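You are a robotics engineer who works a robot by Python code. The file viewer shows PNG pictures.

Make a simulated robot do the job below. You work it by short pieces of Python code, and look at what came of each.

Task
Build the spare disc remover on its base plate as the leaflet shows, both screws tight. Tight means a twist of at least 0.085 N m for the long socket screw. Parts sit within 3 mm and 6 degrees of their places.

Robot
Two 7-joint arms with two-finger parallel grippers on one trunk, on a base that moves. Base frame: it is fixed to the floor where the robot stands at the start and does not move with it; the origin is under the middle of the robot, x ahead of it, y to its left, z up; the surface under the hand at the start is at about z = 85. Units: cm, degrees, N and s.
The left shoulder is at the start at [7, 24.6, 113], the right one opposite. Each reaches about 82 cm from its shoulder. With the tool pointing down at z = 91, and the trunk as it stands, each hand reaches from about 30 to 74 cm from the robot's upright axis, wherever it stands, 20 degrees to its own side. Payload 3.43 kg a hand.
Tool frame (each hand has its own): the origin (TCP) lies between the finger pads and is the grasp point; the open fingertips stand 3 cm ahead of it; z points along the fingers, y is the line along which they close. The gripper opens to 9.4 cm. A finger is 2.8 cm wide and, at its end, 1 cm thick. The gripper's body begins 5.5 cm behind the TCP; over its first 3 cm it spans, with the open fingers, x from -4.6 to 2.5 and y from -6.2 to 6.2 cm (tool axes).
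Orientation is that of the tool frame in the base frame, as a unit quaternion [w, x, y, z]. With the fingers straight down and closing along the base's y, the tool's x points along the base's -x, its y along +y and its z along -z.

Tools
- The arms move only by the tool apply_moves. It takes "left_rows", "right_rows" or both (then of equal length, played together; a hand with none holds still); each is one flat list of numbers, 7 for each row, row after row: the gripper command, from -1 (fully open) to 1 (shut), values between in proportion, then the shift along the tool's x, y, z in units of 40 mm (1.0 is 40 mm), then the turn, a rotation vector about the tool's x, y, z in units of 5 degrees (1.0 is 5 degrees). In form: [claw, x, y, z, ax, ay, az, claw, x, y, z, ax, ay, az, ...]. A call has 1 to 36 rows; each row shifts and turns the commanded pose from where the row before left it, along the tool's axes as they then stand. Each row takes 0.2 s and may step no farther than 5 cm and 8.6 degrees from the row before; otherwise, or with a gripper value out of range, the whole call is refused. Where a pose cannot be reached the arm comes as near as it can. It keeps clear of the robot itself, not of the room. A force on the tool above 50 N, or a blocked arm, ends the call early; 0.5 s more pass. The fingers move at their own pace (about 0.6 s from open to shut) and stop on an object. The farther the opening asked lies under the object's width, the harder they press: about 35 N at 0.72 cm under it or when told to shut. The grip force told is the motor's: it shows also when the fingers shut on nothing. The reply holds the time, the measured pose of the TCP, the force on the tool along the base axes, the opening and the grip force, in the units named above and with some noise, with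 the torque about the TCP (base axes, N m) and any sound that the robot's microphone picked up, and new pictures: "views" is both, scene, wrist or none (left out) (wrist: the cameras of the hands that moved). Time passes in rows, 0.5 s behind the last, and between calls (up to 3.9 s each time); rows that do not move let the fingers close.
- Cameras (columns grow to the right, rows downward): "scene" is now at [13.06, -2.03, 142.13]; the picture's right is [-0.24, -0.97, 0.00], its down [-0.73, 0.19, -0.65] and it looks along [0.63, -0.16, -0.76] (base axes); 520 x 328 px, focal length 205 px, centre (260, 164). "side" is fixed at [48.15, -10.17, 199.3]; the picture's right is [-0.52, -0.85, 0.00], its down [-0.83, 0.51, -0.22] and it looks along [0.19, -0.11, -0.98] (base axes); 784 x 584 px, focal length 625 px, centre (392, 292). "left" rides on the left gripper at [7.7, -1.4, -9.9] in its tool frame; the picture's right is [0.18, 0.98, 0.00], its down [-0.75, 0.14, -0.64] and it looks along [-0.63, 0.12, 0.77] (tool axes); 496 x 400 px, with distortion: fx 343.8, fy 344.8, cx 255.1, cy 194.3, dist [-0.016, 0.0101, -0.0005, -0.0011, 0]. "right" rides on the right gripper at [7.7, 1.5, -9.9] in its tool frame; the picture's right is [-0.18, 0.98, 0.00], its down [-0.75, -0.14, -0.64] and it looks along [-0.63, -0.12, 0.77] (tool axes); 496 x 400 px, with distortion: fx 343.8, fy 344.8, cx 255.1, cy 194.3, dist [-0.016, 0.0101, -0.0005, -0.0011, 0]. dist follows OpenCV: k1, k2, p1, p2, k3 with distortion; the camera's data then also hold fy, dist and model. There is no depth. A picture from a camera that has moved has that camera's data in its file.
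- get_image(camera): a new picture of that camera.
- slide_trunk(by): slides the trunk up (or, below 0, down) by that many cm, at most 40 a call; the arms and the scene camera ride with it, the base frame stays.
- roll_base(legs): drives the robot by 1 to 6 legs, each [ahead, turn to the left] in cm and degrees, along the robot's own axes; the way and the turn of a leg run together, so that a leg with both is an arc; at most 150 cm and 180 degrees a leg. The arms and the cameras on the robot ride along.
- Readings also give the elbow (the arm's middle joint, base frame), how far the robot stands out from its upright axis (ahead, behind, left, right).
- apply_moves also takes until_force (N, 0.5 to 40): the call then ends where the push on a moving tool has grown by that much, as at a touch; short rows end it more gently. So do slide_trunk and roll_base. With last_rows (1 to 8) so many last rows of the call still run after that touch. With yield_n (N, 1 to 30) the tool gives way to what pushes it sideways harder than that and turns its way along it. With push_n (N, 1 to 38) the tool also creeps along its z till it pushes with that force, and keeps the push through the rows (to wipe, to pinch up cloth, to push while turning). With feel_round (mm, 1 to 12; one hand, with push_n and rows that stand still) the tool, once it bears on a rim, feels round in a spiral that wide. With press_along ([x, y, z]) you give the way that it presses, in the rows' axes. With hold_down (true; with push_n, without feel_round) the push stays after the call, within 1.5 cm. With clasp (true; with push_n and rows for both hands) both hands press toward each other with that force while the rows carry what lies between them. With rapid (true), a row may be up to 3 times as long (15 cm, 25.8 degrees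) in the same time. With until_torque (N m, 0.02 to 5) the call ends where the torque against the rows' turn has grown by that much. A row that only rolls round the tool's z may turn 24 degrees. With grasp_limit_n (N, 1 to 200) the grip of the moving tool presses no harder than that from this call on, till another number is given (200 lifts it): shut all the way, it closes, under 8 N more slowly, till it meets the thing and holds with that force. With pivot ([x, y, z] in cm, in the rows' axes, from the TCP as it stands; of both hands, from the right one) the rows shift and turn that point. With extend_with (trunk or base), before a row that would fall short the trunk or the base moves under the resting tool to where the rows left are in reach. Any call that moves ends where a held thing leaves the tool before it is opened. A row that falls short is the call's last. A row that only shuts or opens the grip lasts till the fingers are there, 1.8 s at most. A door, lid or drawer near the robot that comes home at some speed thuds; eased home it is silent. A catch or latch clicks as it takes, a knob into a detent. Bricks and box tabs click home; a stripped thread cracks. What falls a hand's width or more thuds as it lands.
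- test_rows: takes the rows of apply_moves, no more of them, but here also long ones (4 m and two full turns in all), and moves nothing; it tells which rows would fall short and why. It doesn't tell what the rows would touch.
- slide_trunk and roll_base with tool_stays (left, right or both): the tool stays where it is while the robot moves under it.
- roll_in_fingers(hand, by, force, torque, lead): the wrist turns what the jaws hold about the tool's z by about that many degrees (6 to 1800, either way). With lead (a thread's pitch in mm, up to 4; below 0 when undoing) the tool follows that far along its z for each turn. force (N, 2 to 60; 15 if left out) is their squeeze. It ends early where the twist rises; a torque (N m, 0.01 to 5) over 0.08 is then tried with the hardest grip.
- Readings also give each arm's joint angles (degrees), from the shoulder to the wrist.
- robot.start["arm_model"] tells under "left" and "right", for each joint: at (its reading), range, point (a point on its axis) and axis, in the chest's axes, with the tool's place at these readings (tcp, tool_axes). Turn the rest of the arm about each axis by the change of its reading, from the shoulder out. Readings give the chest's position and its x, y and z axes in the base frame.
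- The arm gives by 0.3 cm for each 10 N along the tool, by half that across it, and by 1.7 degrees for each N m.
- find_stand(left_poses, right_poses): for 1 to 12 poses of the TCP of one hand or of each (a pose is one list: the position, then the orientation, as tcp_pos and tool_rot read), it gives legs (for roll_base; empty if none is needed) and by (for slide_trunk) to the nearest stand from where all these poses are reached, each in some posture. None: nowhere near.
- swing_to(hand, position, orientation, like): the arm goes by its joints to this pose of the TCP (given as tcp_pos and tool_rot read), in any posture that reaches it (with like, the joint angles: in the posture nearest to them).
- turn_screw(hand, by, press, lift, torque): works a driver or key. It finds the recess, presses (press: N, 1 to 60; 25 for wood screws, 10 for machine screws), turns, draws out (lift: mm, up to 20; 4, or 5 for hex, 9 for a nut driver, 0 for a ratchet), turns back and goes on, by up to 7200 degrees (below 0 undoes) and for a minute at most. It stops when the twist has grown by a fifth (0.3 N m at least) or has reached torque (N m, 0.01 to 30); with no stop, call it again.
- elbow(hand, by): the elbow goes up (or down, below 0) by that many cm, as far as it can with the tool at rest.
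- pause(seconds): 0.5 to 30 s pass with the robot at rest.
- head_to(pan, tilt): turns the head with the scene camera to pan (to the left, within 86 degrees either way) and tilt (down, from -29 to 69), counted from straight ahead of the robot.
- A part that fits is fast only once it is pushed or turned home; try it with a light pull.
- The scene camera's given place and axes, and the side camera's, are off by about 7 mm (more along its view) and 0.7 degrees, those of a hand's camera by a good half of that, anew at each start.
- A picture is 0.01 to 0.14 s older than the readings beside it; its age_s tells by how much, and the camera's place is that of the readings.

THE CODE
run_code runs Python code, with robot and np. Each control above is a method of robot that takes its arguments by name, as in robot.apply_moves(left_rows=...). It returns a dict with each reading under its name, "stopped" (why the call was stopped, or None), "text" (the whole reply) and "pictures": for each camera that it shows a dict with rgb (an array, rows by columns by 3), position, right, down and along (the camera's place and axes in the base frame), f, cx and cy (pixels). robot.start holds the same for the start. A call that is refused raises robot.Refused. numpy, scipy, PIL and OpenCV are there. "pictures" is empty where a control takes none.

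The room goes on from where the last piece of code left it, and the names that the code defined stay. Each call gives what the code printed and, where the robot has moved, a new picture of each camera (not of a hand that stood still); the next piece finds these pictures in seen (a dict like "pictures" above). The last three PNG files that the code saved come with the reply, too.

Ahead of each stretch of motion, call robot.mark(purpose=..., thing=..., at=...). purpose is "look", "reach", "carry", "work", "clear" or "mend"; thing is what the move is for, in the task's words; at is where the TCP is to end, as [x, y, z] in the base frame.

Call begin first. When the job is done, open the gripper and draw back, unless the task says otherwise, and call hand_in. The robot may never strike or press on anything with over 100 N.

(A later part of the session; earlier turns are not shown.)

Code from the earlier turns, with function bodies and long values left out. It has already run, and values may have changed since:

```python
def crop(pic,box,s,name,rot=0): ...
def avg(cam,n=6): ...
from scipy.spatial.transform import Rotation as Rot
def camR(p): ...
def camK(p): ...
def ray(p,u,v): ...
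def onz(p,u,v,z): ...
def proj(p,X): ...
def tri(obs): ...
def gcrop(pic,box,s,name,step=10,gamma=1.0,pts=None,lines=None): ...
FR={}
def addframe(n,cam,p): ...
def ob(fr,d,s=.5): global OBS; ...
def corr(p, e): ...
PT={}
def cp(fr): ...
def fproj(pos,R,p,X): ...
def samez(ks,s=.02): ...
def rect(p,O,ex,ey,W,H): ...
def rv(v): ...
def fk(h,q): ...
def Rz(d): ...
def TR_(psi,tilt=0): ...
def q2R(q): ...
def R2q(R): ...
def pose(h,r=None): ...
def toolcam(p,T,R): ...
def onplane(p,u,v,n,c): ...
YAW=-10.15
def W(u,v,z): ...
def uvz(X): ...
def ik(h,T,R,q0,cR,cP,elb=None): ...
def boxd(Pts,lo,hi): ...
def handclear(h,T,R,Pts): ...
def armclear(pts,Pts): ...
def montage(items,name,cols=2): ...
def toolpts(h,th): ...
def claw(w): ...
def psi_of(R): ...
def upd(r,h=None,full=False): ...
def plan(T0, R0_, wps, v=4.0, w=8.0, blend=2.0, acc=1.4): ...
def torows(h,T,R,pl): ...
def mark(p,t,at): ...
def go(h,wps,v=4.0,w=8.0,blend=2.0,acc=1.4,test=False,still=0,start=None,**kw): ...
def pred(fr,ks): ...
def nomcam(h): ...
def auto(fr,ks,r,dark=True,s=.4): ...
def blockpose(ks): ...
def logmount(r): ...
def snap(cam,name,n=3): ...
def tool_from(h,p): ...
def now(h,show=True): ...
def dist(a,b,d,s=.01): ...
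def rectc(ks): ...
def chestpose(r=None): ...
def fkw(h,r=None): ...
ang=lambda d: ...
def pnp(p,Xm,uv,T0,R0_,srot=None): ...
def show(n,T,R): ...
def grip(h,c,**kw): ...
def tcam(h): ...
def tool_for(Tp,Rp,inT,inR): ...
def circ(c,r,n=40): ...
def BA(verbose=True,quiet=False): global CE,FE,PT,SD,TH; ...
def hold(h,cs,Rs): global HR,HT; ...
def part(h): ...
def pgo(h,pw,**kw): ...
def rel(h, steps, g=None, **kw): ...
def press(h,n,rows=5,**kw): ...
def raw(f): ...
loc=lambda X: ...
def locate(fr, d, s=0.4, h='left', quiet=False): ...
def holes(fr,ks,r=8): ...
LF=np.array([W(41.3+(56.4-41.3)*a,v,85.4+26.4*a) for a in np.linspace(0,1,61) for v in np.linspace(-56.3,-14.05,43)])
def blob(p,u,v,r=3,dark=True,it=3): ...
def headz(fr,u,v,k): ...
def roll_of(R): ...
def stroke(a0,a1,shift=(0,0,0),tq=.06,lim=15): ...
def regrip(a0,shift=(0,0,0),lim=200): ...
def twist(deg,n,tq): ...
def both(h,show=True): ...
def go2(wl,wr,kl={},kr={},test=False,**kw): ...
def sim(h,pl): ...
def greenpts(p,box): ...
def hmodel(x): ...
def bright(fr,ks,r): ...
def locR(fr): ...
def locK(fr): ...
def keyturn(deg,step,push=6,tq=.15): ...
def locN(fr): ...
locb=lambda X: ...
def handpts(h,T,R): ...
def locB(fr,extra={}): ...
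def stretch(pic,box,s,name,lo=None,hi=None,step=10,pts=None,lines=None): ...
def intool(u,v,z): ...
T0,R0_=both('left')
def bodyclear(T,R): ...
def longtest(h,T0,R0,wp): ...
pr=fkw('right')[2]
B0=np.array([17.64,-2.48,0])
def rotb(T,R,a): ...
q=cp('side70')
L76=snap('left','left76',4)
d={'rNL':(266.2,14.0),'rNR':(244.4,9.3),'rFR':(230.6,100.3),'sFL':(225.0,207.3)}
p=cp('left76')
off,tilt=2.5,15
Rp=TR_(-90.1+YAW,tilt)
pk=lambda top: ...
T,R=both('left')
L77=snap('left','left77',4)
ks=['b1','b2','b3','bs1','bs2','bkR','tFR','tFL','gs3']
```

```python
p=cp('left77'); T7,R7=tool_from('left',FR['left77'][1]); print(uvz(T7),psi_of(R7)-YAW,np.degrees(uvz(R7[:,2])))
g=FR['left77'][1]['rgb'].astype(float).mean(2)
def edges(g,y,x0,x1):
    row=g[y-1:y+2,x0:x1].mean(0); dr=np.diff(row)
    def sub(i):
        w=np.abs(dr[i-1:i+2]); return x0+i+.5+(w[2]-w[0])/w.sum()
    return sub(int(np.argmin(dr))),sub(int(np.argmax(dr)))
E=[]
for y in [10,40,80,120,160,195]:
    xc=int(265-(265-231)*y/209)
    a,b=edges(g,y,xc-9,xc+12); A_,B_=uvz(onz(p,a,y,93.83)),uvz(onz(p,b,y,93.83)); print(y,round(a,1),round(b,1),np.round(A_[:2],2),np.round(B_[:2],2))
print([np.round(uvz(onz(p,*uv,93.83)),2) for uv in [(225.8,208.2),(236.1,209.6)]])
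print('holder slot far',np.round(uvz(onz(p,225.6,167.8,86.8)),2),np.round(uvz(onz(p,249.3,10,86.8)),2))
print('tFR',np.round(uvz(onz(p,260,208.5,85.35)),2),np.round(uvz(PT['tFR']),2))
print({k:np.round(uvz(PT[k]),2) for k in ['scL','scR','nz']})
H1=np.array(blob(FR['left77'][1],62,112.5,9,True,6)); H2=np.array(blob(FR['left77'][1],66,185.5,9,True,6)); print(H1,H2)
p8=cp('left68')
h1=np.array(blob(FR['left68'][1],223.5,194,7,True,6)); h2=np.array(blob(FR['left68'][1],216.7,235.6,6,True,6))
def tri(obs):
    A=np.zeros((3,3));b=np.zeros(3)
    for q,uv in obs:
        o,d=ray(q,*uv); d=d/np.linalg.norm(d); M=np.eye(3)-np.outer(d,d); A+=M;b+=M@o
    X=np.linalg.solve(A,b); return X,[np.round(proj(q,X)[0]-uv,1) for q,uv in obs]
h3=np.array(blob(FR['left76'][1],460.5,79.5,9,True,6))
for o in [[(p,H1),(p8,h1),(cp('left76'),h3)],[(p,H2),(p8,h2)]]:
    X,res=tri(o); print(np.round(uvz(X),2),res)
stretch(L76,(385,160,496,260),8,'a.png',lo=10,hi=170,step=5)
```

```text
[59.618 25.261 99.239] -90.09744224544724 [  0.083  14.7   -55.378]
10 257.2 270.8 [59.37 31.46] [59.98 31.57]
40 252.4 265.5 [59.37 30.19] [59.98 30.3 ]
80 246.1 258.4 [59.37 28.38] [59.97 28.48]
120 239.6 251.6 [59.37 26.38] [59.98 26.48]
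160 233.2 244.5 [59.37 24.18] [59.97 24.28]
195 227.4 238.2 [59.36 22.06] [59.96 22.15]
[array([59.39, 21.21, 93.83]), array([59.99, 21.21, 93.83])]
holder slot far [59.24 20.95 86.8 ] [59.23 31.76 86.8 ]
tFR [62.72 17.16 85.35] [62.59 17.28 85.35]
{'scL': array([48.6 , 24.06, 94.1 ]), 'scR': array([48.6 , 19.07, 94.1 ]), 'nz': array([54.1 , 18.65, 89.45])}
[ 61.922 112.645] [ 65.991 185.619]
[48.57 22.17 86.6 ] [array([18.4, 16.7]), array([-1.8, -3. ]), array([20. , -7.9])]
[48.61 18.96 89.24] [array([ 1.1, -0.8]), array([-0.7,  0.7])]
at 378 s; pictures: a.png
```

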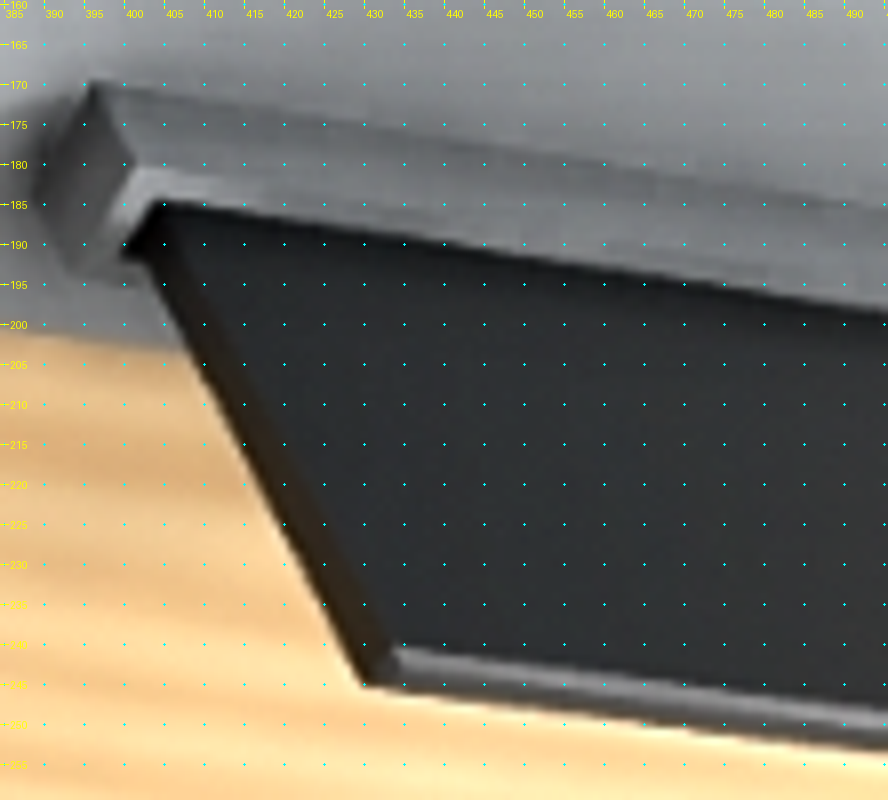

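```python
for o in [[(p,(225.8,208.2)),(cp('left76'),(433.6,240.2))],[(p,(236.1,209.6)),(cp('left76'),(429.7,245))],[(p,H2),(cp('left76'),h3)]]:
    X,res=tri(o); print(np.round(uvz(X),2),res)
PT['H1']=onz(p,*H1,89.4); PT['H2']=onz(p,*H2,89.4); PT['tFR7']=onz(p,260,208.5,85.35); PT['bs3']=onz(p,225.6,167.8,86.8)
PT['be']=(onz(p,225.8,208.2,93.83)+onz(p,236.1,209.6,93.83))/2
r=rel('left',[(0.06,0,-2.7,2),(0,0,-1.6,2)],g=claw(2.2))
L78=snap('left','left78',4)
ks=['H1','H2','tFR7','bs3','be']
print(pred('left78',ks))
gcrop(L78,(0,0,330,280),3.5,'a.png',step=20,pts=list(pred('left78',ks).values()))
```

```text
[59.35 21.23 93.81] [array([-0.5, -0.5]), array([-0.4,  0.4])]
[59.95 21.23 93.8 ] [array([-0.6, -0.6]), array([-0.5,  0.5])]
[48.61 19.03 89.48] [array([-0.5, -0.3]), array([-0.5,  0.3])]
left t 379.0 uvz [59.7  25.51 94.88] psi -90.2 zax [ 0.1 14.8] F [ 0.6  0.8 -0.7] M [-0.015  0.028  0.02 ] w 2.23 g 0.0 q [ 97.  28.  62. 103. -70. -92.  -2.]
   stopped: None ["left joints allow a turn about the tool's z of: [170.0, -220.0]"]
{'H1': array([ 22.763, 132.416]), 'H2': array([ 31.922, 217.964]), 'tFR7': array([263.859, 236.845]), 'bs3': array([223.884, 193.108]), 'be': array([229.635, 254.438])}
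at 379 s; pictures: scene, left, side, a.png
```

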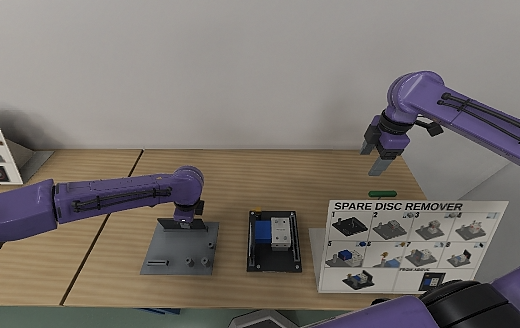

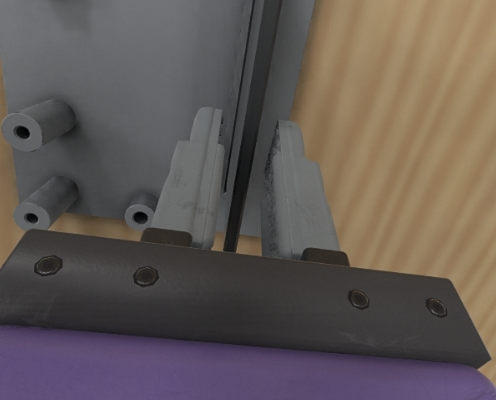

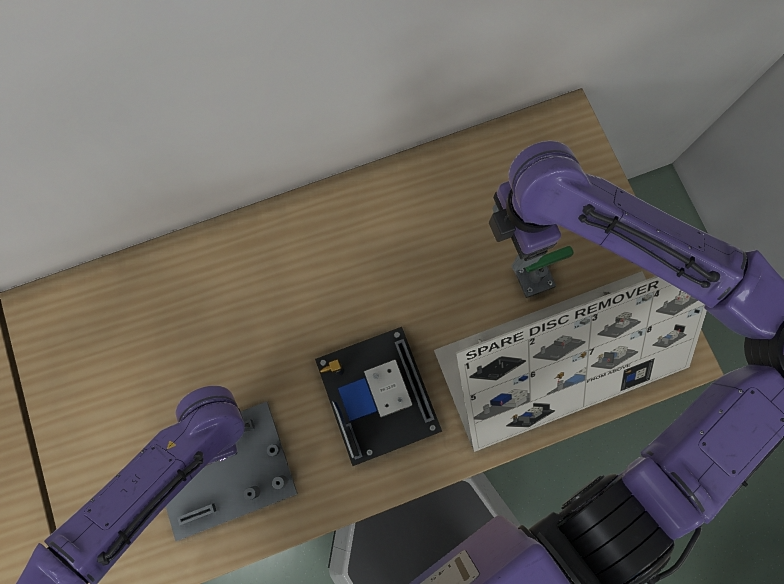

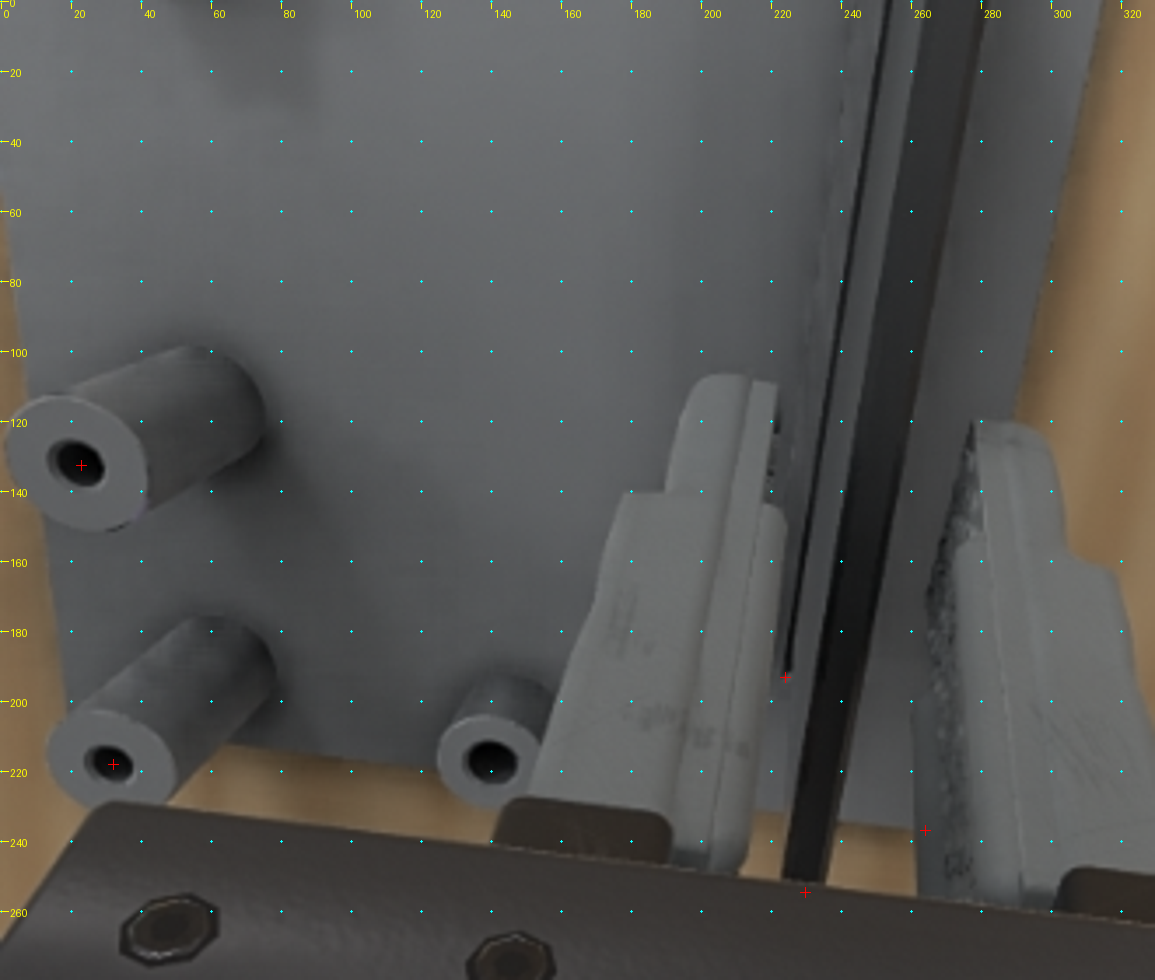

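```python
def darkb(fr,ks,r): return {k:np.array(blob(FR[fr][1],*uv,r,True,6)) for k,uv in pred(fr,ks).items()}
d=darkb('left78',['H1','H2'],11); d['bs3']=(223.9,192.3); print(d)
T,R=locate('left78',d)
r=grip('left',1)
L79=snap('left','left79',4)
d=darkb('left79',['H1','H2'],11); print(d)
T9,R9=locate('left79',d)
gcrop(L79,(0,0,330,280),3.5,'a.png',step=20,pts=list(pred('left79',ks).values()))
```

```text
{'H1': array([ 21.956, 131.828]), 'H2': array([ 31.161, 217.474]), 'bs3': (223.9, 192.3)}
located [59.645 25.256 94.809] psi -90.14 zax [ 0.03 14.7 ] rms 0.15
left t 379.6 uvz [59.7  25.5  94.84] psi -90.1 zax [-0.1 14.7] F [ 0.1 -0.3  0.6] M [0.047 0.019 0.03 ] w 0.56 g 35.2 q [ 97.  28.  62. 103. -70. -92.  -2.]
   stopped: None ["left joints allow a turn about the tool's z of: [170.0, -220.0]"]
{'H1': array([ 21.478, 131.668]), 'H2': array([ 30.71, 217.55])}
located [59.66  25.273 94.785] psi -90.05 zax [-0.03 14.69] rms 0.02
at 380 s; pictures: scene, left, side, a.png
```

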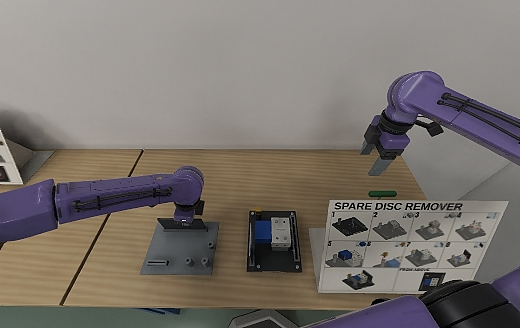

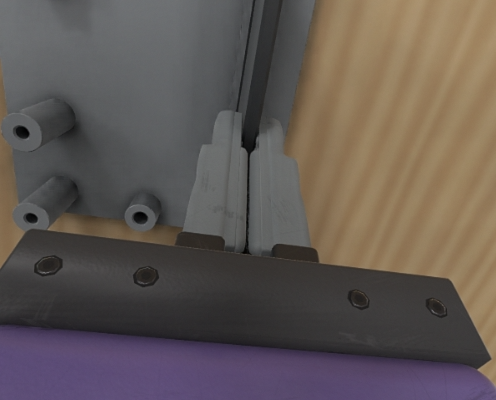

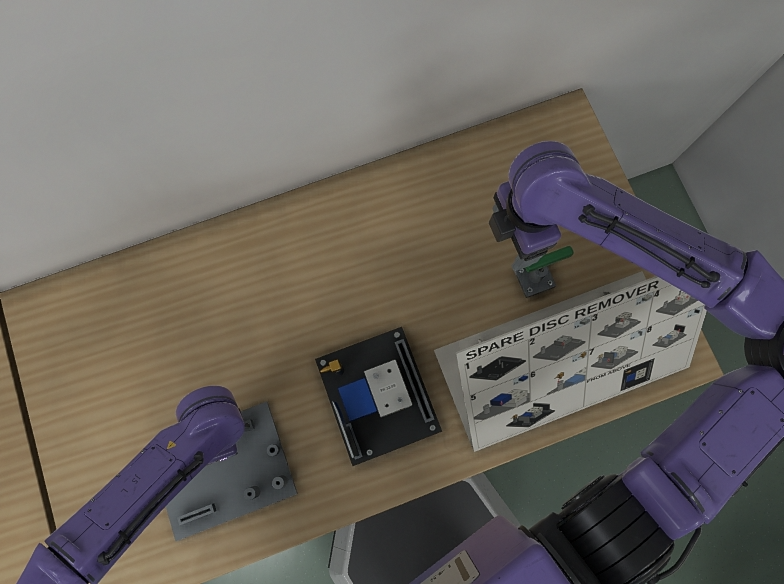

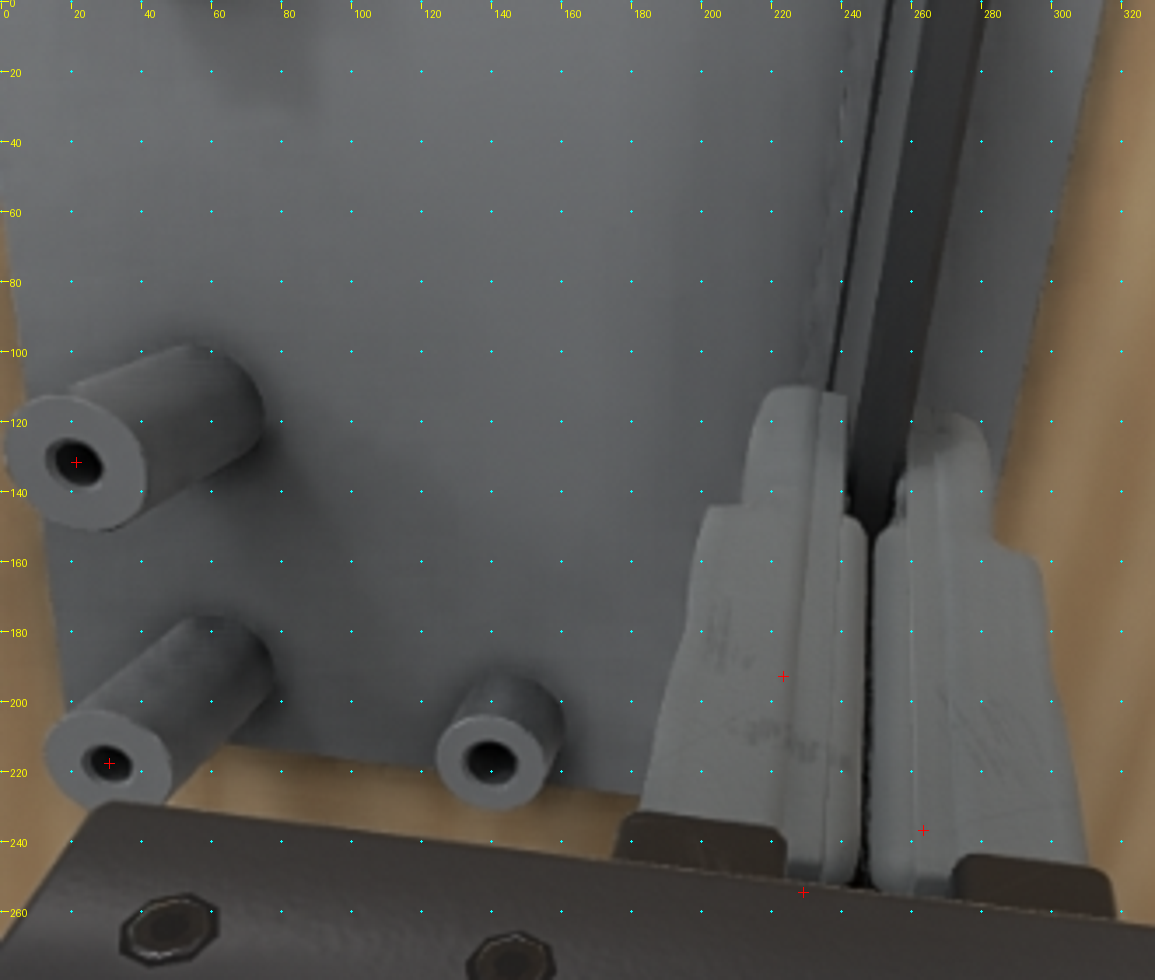

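```python
bf=R9.T@(W(59.67,28.22,85.36)-T9); print(bf); bf[1]=0.01
bax=R9.T@W(0,-1,0); bax[1]=0
mark('carry','black plate',W(59.5,-8.68,95.7))
r=rel('left',[(0,0,0.5,1),(0,0,2.0,2)],until_force=10)
if r['stopped'] is None:
    L80=snap('left','left80',3)
    T,R=both('left')
    r=go('left',[(T+[0,0,10.2],R)],start=(T,R),views='none')
    pr=fkw('right')[2]; Tr,Rr=rotb(*pose('right'),-7)
    print('right after turn',np.round(uvz(Tr),1),round(armclear([rotb(x,np.eye(3),-7)[0] for x in pr],LF),1), round(handclear('right',Tr,Rr,LF),1))
    r=upd(robot.roll_base(legs=[[0,-7]]),'left')
    print([l for l in r['text'].split('\n') if 'heading' in l or 'right_tcp' in l or 'heard' in l])
    L81=snap('left','left81',3)
    stretch(L81,(200,0,310,160),7,'b.png',lo=10,hi=170,step=5)
    stretch(L80,(200,0,310,160),7,'a.png',lo=10,hi=170,step=5)
```

```text
[0.432 0.014 9.865]
left t 381.2 uvz [59.64 25.56 97.28] psi -90.2 zax [ 0.1 14.6] F [ 0.1 -0.4 -2. ] M [-0.021  0.006  0.01 ] w 0.56 g 35.0 q [101.  29.  62. 104. -66. -94.  -2.]
   stopped: None ["left joints allow a turn about the tool's z of: [180.0, -220.0]"]
pose left [59.65 25.41 97.29] psi -90.21 zax [ 0.06 14.63]
left t 382.6 uvz [ 59.59  25.23 107.23] psi -90.1 zax [-0.1 14.6] F [-0.3  0.1 -2.2] M [-0.051  0.001  0.   ] w 0.56 g 34.9 q [ 112.   31.   66.  107.  -51. -104.   -1.]
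   stopped: None ["left joints allow a turn about the tool's z of: [200.0, -230.0]"]
right after turn [ 65.4 -34.2 112.9] 12.1 2.7
left t 384.1 uvz [ 62.37  19.78 107.25] psi -97.4 zax [ 1.7 14.6] F [-1.  -0.2 -1.6] M [-0.068  0.039 -0.01 ] w 0.56 g 35.3 q [ 112.   31.   66.  107.  -51. -104.   -1.]
   stopped: None []
['right_tcp_pos: [58.14, -45.44, 112.89]', 'robot x, y, heading: [17.78, -2.23, -2.6]']
at 384 s; pictures: scene, right, left, side, b.png, a.png
```

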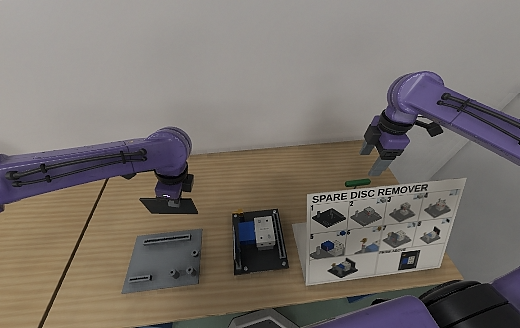

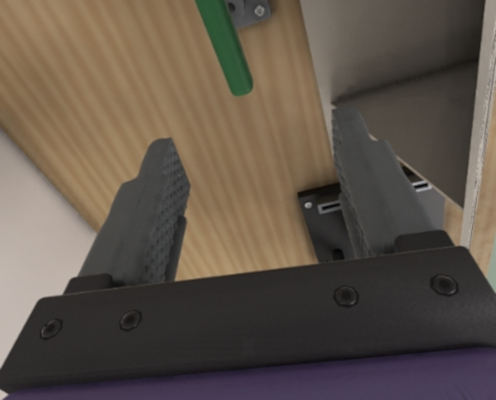

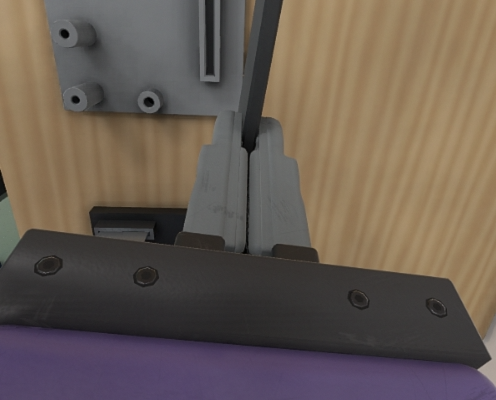

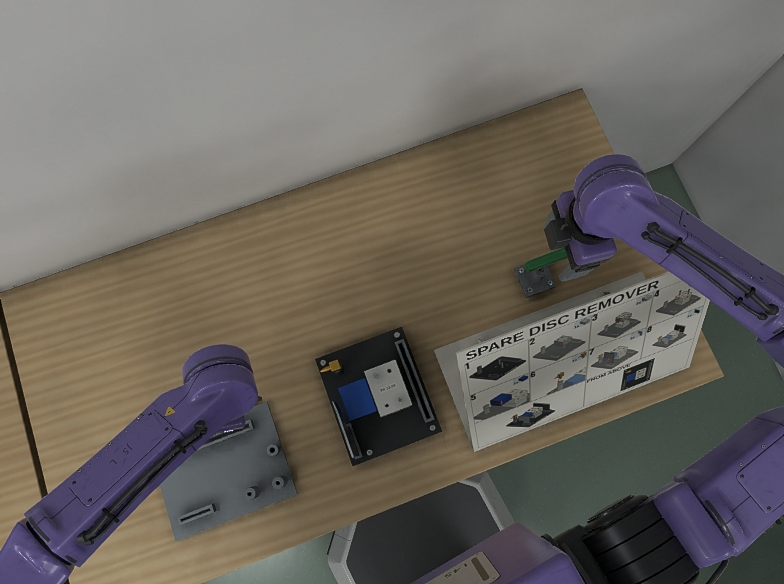

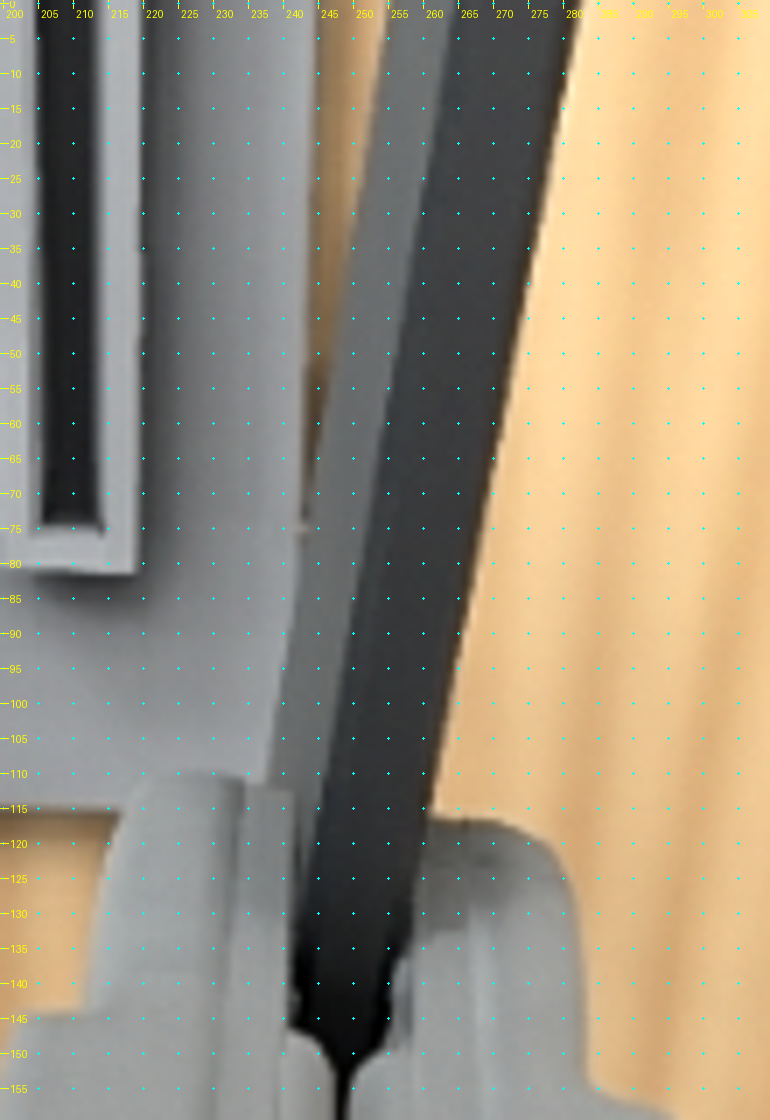

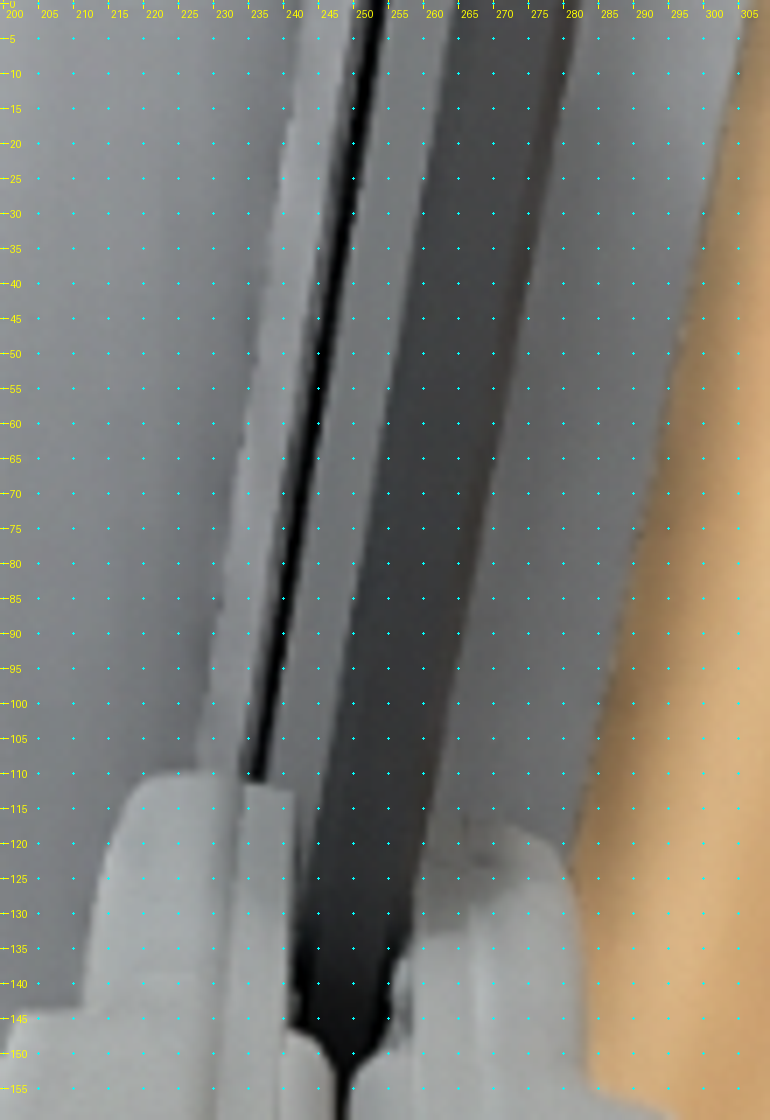

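```python
q=cp('side70'); print('gusset foot',np.round(uvz(onz(q,465,339,85.4)),1),'base corner',np.round(uvz(onz(q,435,350,85.3)),1))
Rb=TR_(0.08+YAW,14.7)
slot=np.array([56.535,-8.675])
pc=lambda z,dv=0: W(slot[0],slot[1]+dv,z)-Rb@bf
print(uvz(pc(86.3)), np.degrees(uvz(Rb@bax)))
T,R=both('left')
wp=[(pc(98.0,3.0),Rb),(pc(97.8,0.15),Rb)]
pl=go('left',wp+[(pc(86),Rb)],start=(T,R),test=True); sim('left',pl)
print(np.round([bodyclear(a,b) for a,b,_ in pl][-9:],1))
r=go('left',wp,start=(T,R))
L82=snap('left','left82',3); S82=snap('side','side82',3)
T,R=both('left')
gcrop(S82,(330,290,530,490),5,'a.png',step=20,pts=proj(cp('side82'),np.array([T+R@np.array(x) for x in [[7.7,-1.4,-9.9],[11,-3.6,-12],[11,.8,-12],[2.5,-6.2,-7],[-4.6,-6.2,-7]]]+[W(56.4,-14.05,111.8),W(41.3,-14.05,85.4)])))
```

```text
gusset foot [ 60.3 -20.3  85.4] base corner [ 60.4 -14.4  85.3]
[59.456 -8.681 95.733] [57.295  0.08   0.159]
pose left [ 62.35  19.67 107.26] psi -97.42 zax [ 1.74 14.64]
19 rows; leaflet clearance 1.8 every row is in reach
[(135, 26.5), (136, 23.7), (137, 20.3), (138, 17.3), (138, 14.5), (139, 12.0), (139, 9.7), (135, 6.2), (130, 3.4), (127, 3.9)] [ 97. -19.  58.  62. -28. -84.  84.]
[[ 8.4 12.2 12.2]
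 [ 6.7 11.2 10.2]
 [ 4.8 10.1  8.5]
 [ 3.1  9.1  6.7]
 [ 2.   7.2  4.2]
 [ 2.9  3.7  1.9]
 [ 3.8  1.8  1.8]
 [ 4.8  2.3  1.8]
 [ 5.3  2.5  1.8]]
left t 387.8 uvz [ 59.7   -8.53 107.34] psi -0.1 zax [-14.4  -0. ] F [-0.2  0.4 -2.2] M [-0.029 -0.066  0.05 ] w 0.56 g 34.7 q [117. -18.  58.  67.  -8. -90.  83.]
   stopped: None ["left joints allow a turn about the tool's z of: [310.0, -20.0]"]
pose left [ 59.7   -8.57 107.31] psi -0.18 zax [-14.43   0.02]
at 388 s; pictures: scene, left, side, a.png
```

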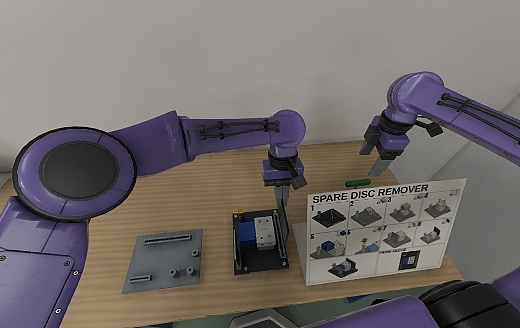

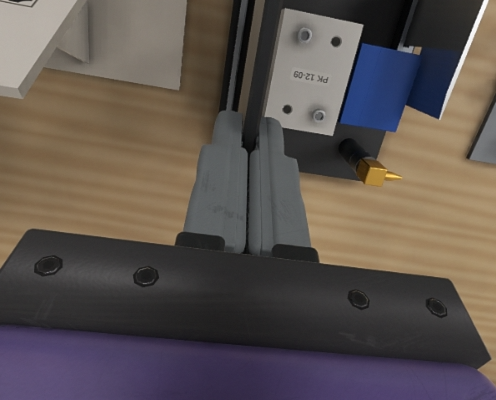

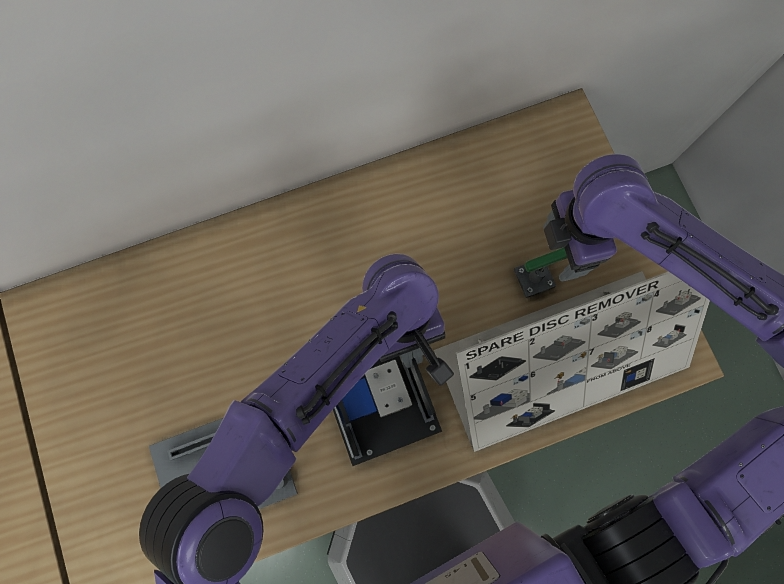

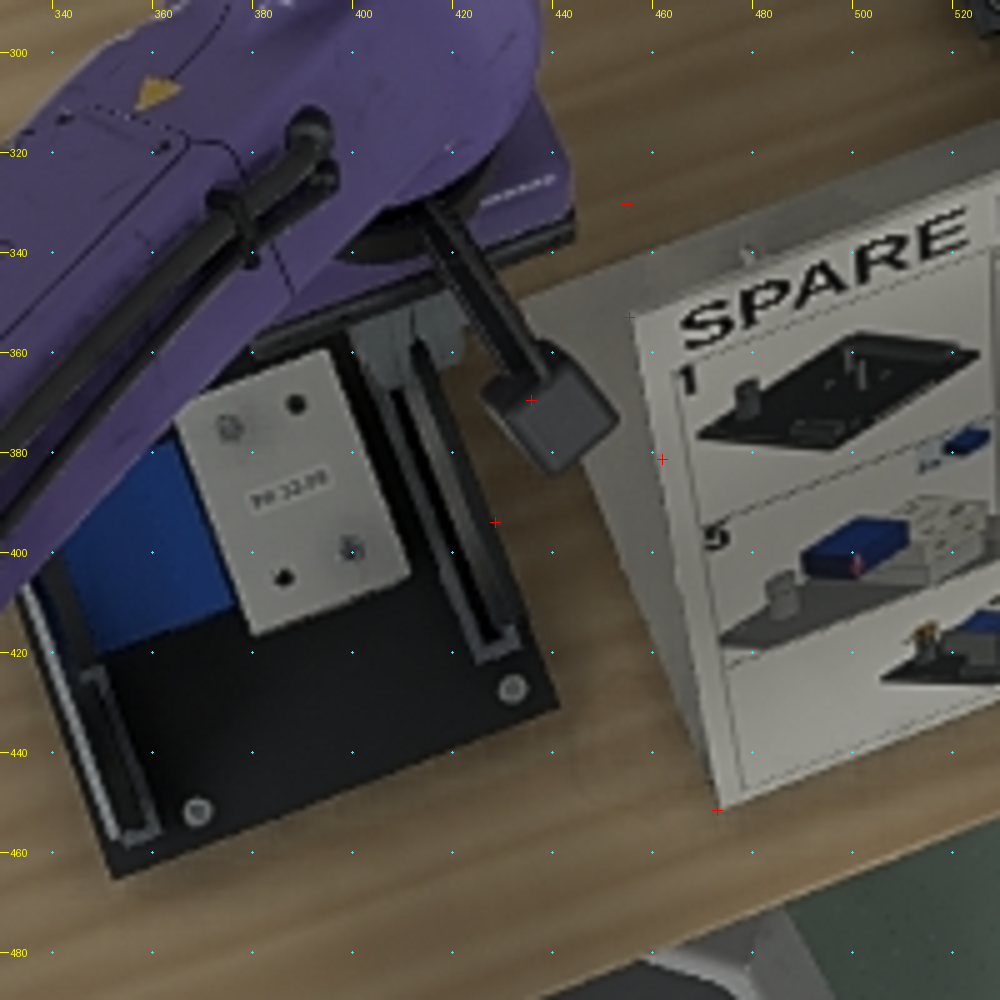

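```python
d=holes('left82',['cNL','cFR'],8); print(d,pred('left82',['cNL','cFR']))
Tl,Rl=locate('left82',d)
print('foot',uvz(Tl+Rl@bf))
T,R=both('left')
r=go('left',[(pc(89.35),Rb)],start=((T+Tl)/2,R),v=2.0)
L83=snap('left','left83',4); C83=snap('scene','scene83',4); S83=snap('side','side83',4)
ks=['cNL','cFR','sFL','sFR','lFL','lFR','pFL','pFR','ccFL']
print(pred('left83',ks))
gcrop(L83,(100,0,496,280),2.8,'a.png',step=20,pts=list(pred('left83',ks).values()))
stretch(L83,(200,0,310,160),7,'b.png',lo=5,hi=150,step=5)
```

```text
{'cNL': array([335.611,  41.668]), 'cFR': array([286.82 , 109.305])} {'cNL': array([336.503,  40.538]), 'cFR': array([287.578, 108.179])}
located [ 59.636  -8.566 107.268] psi -0.22 zax [-14.53   0.07] rms 0.06
foot [56.717 -8.542 97.835]
pose left [ 59.7   -8.57 107.31] psi -0.18 zax [-14.43   0.02]
left t 389.5 uvz [59.28 -8.47 98.92] psi 0.3 zax [-14.3  -0.1] F [ 0.1 -0.1 -1.9] M [-0.007 -0.072  0.   ] w 0.56 g 35.5 q [104. -19.  57.  66. -21. -84.  84.]
   stopped: None ["left joints allow a turn about the tool's z of: [290.0, -30.0]"]
{'cNL': array([379.428,  56.111]), 'cFR': array([305.928, 148.813]), 'sFL': array([393.844, 214.411]), 'sFR': array([223.85 , 189.578]), 'lFL': array([238.723, 183.179]), 'lFR': array([215.718, 179.545]), 'pFL': array([399.209, 225.987]), 'pFR': array([204.354, 197.932]), 'ccFL': array([366.828, 183.256])}
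at 389 s; pictures: scene, left, side, a.png, b.png
```

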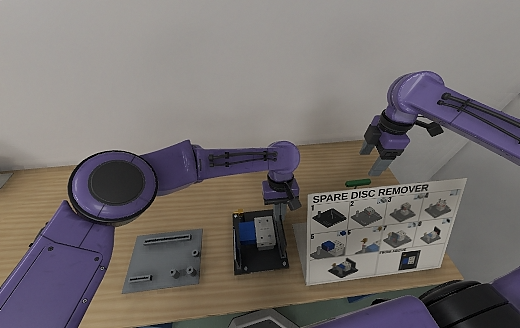

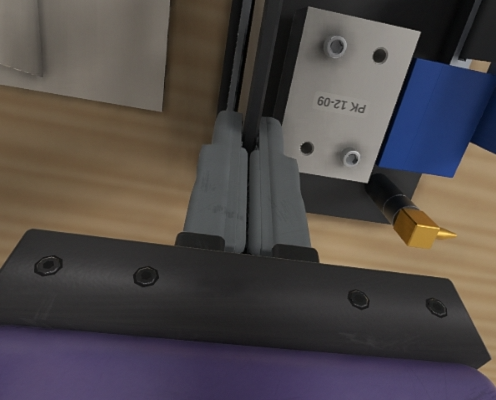

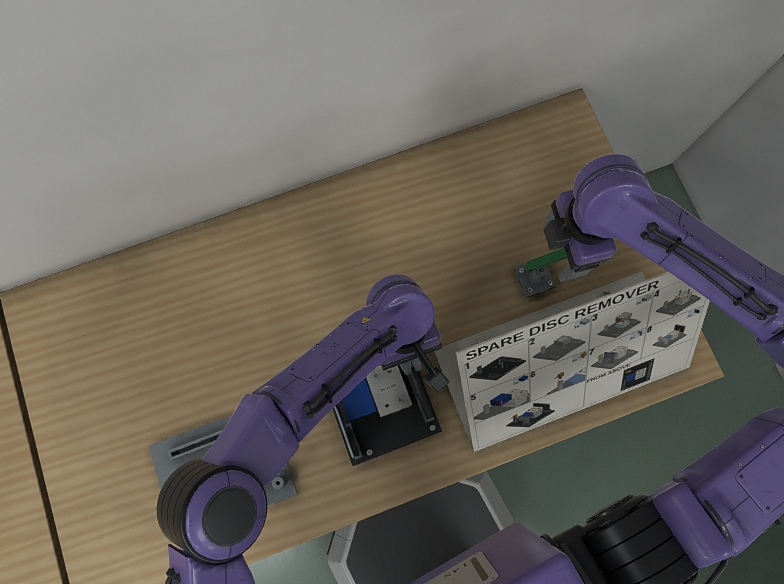

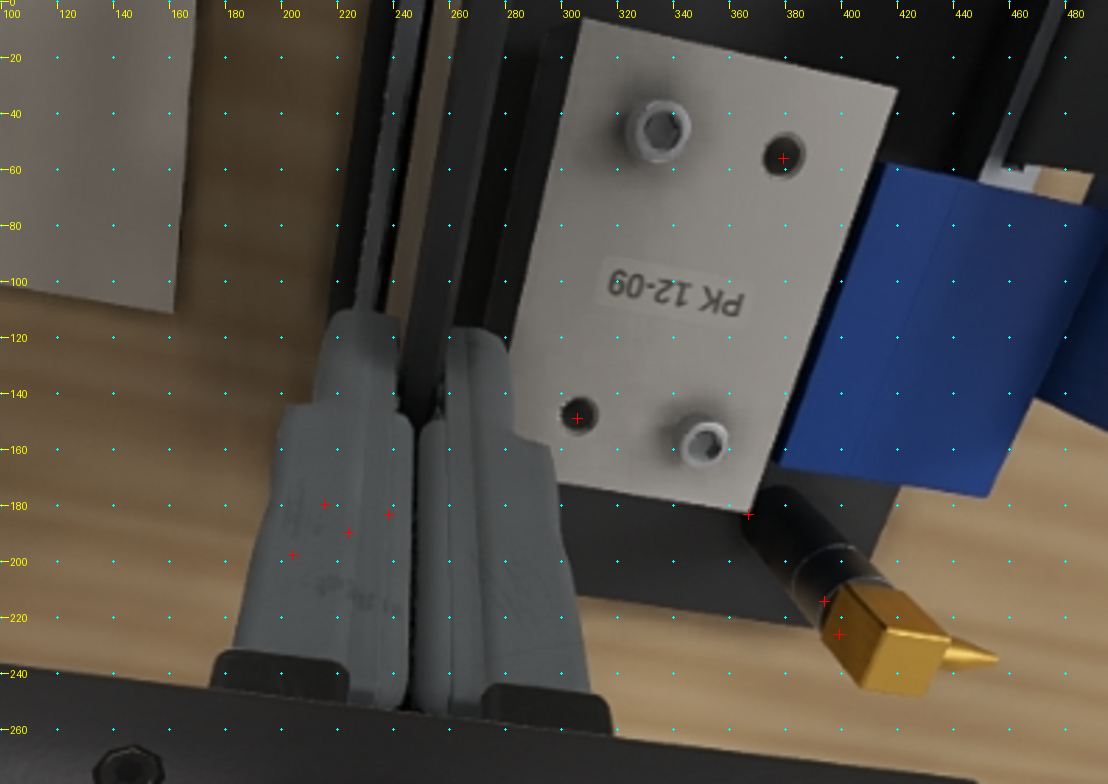

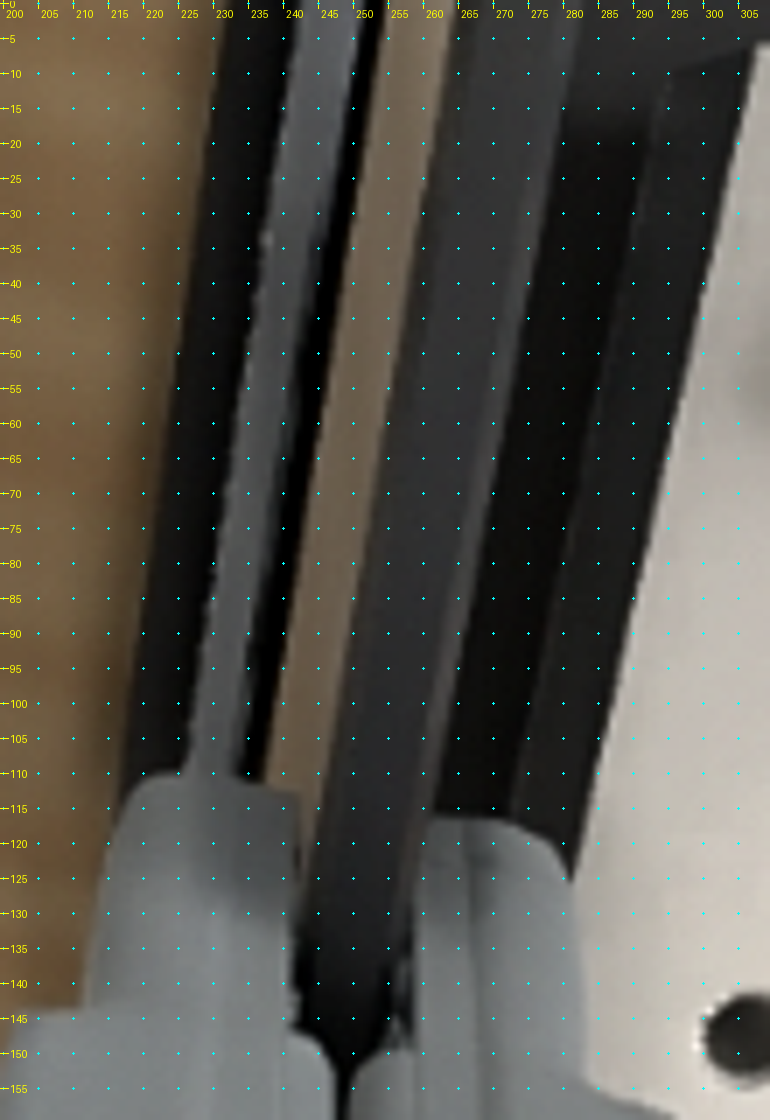

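```python
def edge1(g,y,xc,sgn,w=3):
    x0=int(round(xc))-w-1; row=g[y,x0:x0+2*w+4]; dr=np.diff(row)*sgn; i=int(np.argmax(dr[1:-1]))+1
    ww=np.clip(dr[i-1:i+2],0,None); return x0+i+.5+(ww[2]-ww[0])/ww.sum()
def measure(fr):
    d=holes(fr,['cNL','cFR'],12); T,R=locate(fr,d); p=cp(fr)
    f=uvz(T+R@bf); ax=np.degrees(uvz(R@bax)); print('foot',np.round(f,3),'yaw %.2f pitch %.2f'%(ax[1],ax[2]), 'corners',{k:np.round(v,1) for k,v in pred(fr,['ccFL','ccNL']).items()})
    g=FR[fr][1]['rgb'].astype(float).mean(2)
    line=proj(p,np.array([W(u,-9.53,87.97) for u in np.linspace(49,64,60)]))
    A=[];B=[]
    for y in range(3,106,2):
        xc=np.interp(y,line[:,1],line[:,0]); A.append(uvz(onz(p,edge1(g,y,xc,1),y,87.97))[:2])
        B.append(uvz(onz(p,edge1(g,y,254.5-(254.5-237.3)*y/110,1,2),y,f[2]))[:2])
    for nme,Z in(('rail outer',np.array(A)),('plate foot edge',np.array(B))):
        c=np.polyfit(Z[:,0]-56.5,Z[:,1],1); print(nme,'v %.3f yaw %.2f'%(c[1],np.degrees(c[0])),'u range',np.round(Z[[0,-1],0],1))
    return T,R,f
T,R,f=measure('left83')
ends=[T+R@(bf+s*7*bax)+np.array([0,0,h]) for s in(-1,1) for h in (0,8.47)]
gcrop(S83,(400,380,450,440),16,'a.png',step=5,gamma=.6,pts=proj(cp('side83'),np.array(ends+[PT['lNL'],PT['lNR'],PT['sNR']])))
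gcrop(C83,(262,215,302,275),16,'b.png',step=5,gamma=.6,pts=proj(cp('scene83'),np.array(ends+[PT['lNL'],PT['lNR'],PT['sNR']])))
```

```text
located [59.304 -8.559 98.851] psi 0.23 zax [-14.31  -0.01] rms 0.20
foot [56.423 -8.552 89.406] yaw 0.22 pitch 0.40 corners {'ccFL': array([367. , 182.6]), 'ccNL': array([420.5,  31.5])}
rail outer v -9.544 yaw -0.21 u range [52.7 58.7]
plate foot edge v -8.859 yaw 0.16 u range [52.6 58.3]
at 389 s; pictures: a.png, b.png
```

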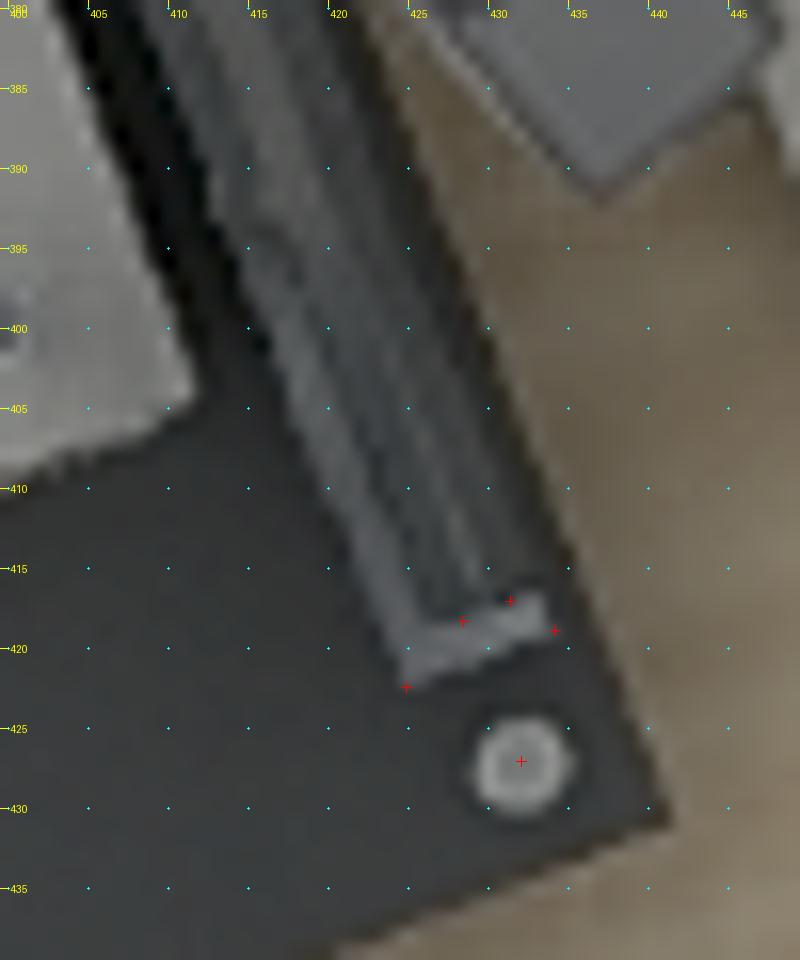

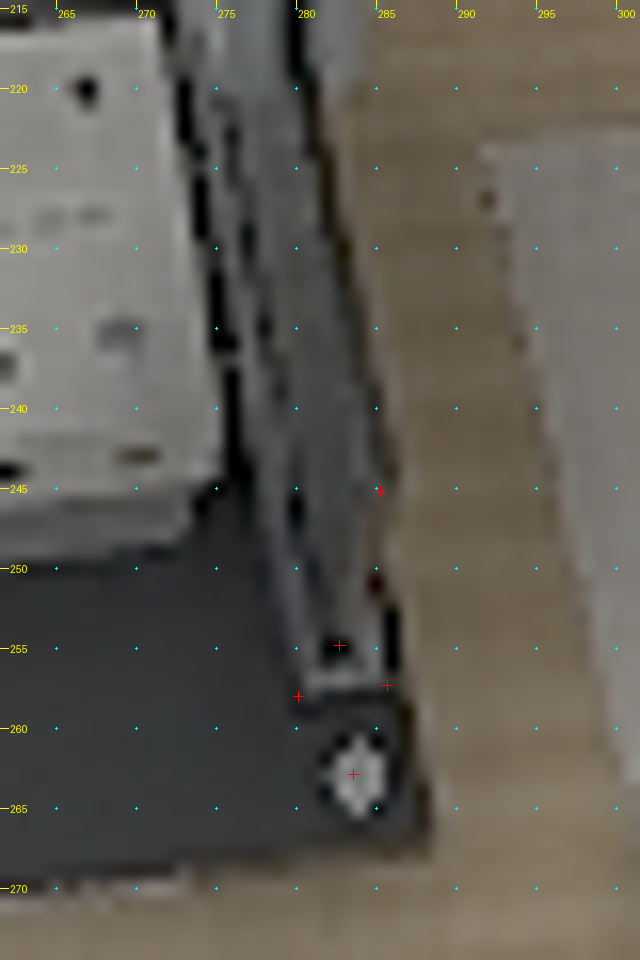

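```python
Rb2=TR_(0.03+YAW,14.65)
ft=f+np.array([(56.535-f[0])*.75,(-8.69-f[1])*.75,88.45-f[2]])
Tt=W(*ft)-Rb2@bf
n=3; rows=([1.0]+list(R.T@(Tt-T)/4/n)+list(np.degrees(Rot.from_matrix(R.T@Rb2).as_rotvec())/5/n))*n
r=upd(robot.apply_moves(left_rows=[float(x) for x in rows],views='none'),'left')
L84=snap('left','left84',4)
T,R,f=measure('left84')
stretch(L84,(200,0,310,160),7,'b.png',lo=5,hi=150,step=5)
```

```text
left t 390.4 uvz [59.2  -8.6  97.77] psi 0.4 zax [-14.3  -0.1] F [ 1.  -0.8 -2.2] M [-0.054 -0.04  -0.04 ] w 0.56 g 35.3 q [103. -19.  56.  65. -22. -83.  84.]
   stopped: None ["left joints allow a turn about the tool's z of: [290.0, -30.0]"]
located [59.269 -8.721 97.908] psi 0.33 zax [-14.43   0.01] rms 0.11
foot [56.367 -8.712 88.469] yaw 0.33 pitch 0.28 corners {'ccFL': array([375.2, 190.9]), 'ccNL': array([433.2,  33.9])}
rail outer v -9.556 yaw 0.01 u range [52.7 58.4]
plate foot edge v -9.010 yaw -0.01 u range [52.6 58.2]
at 390 s; pictures: scene, left, side, b.png
```

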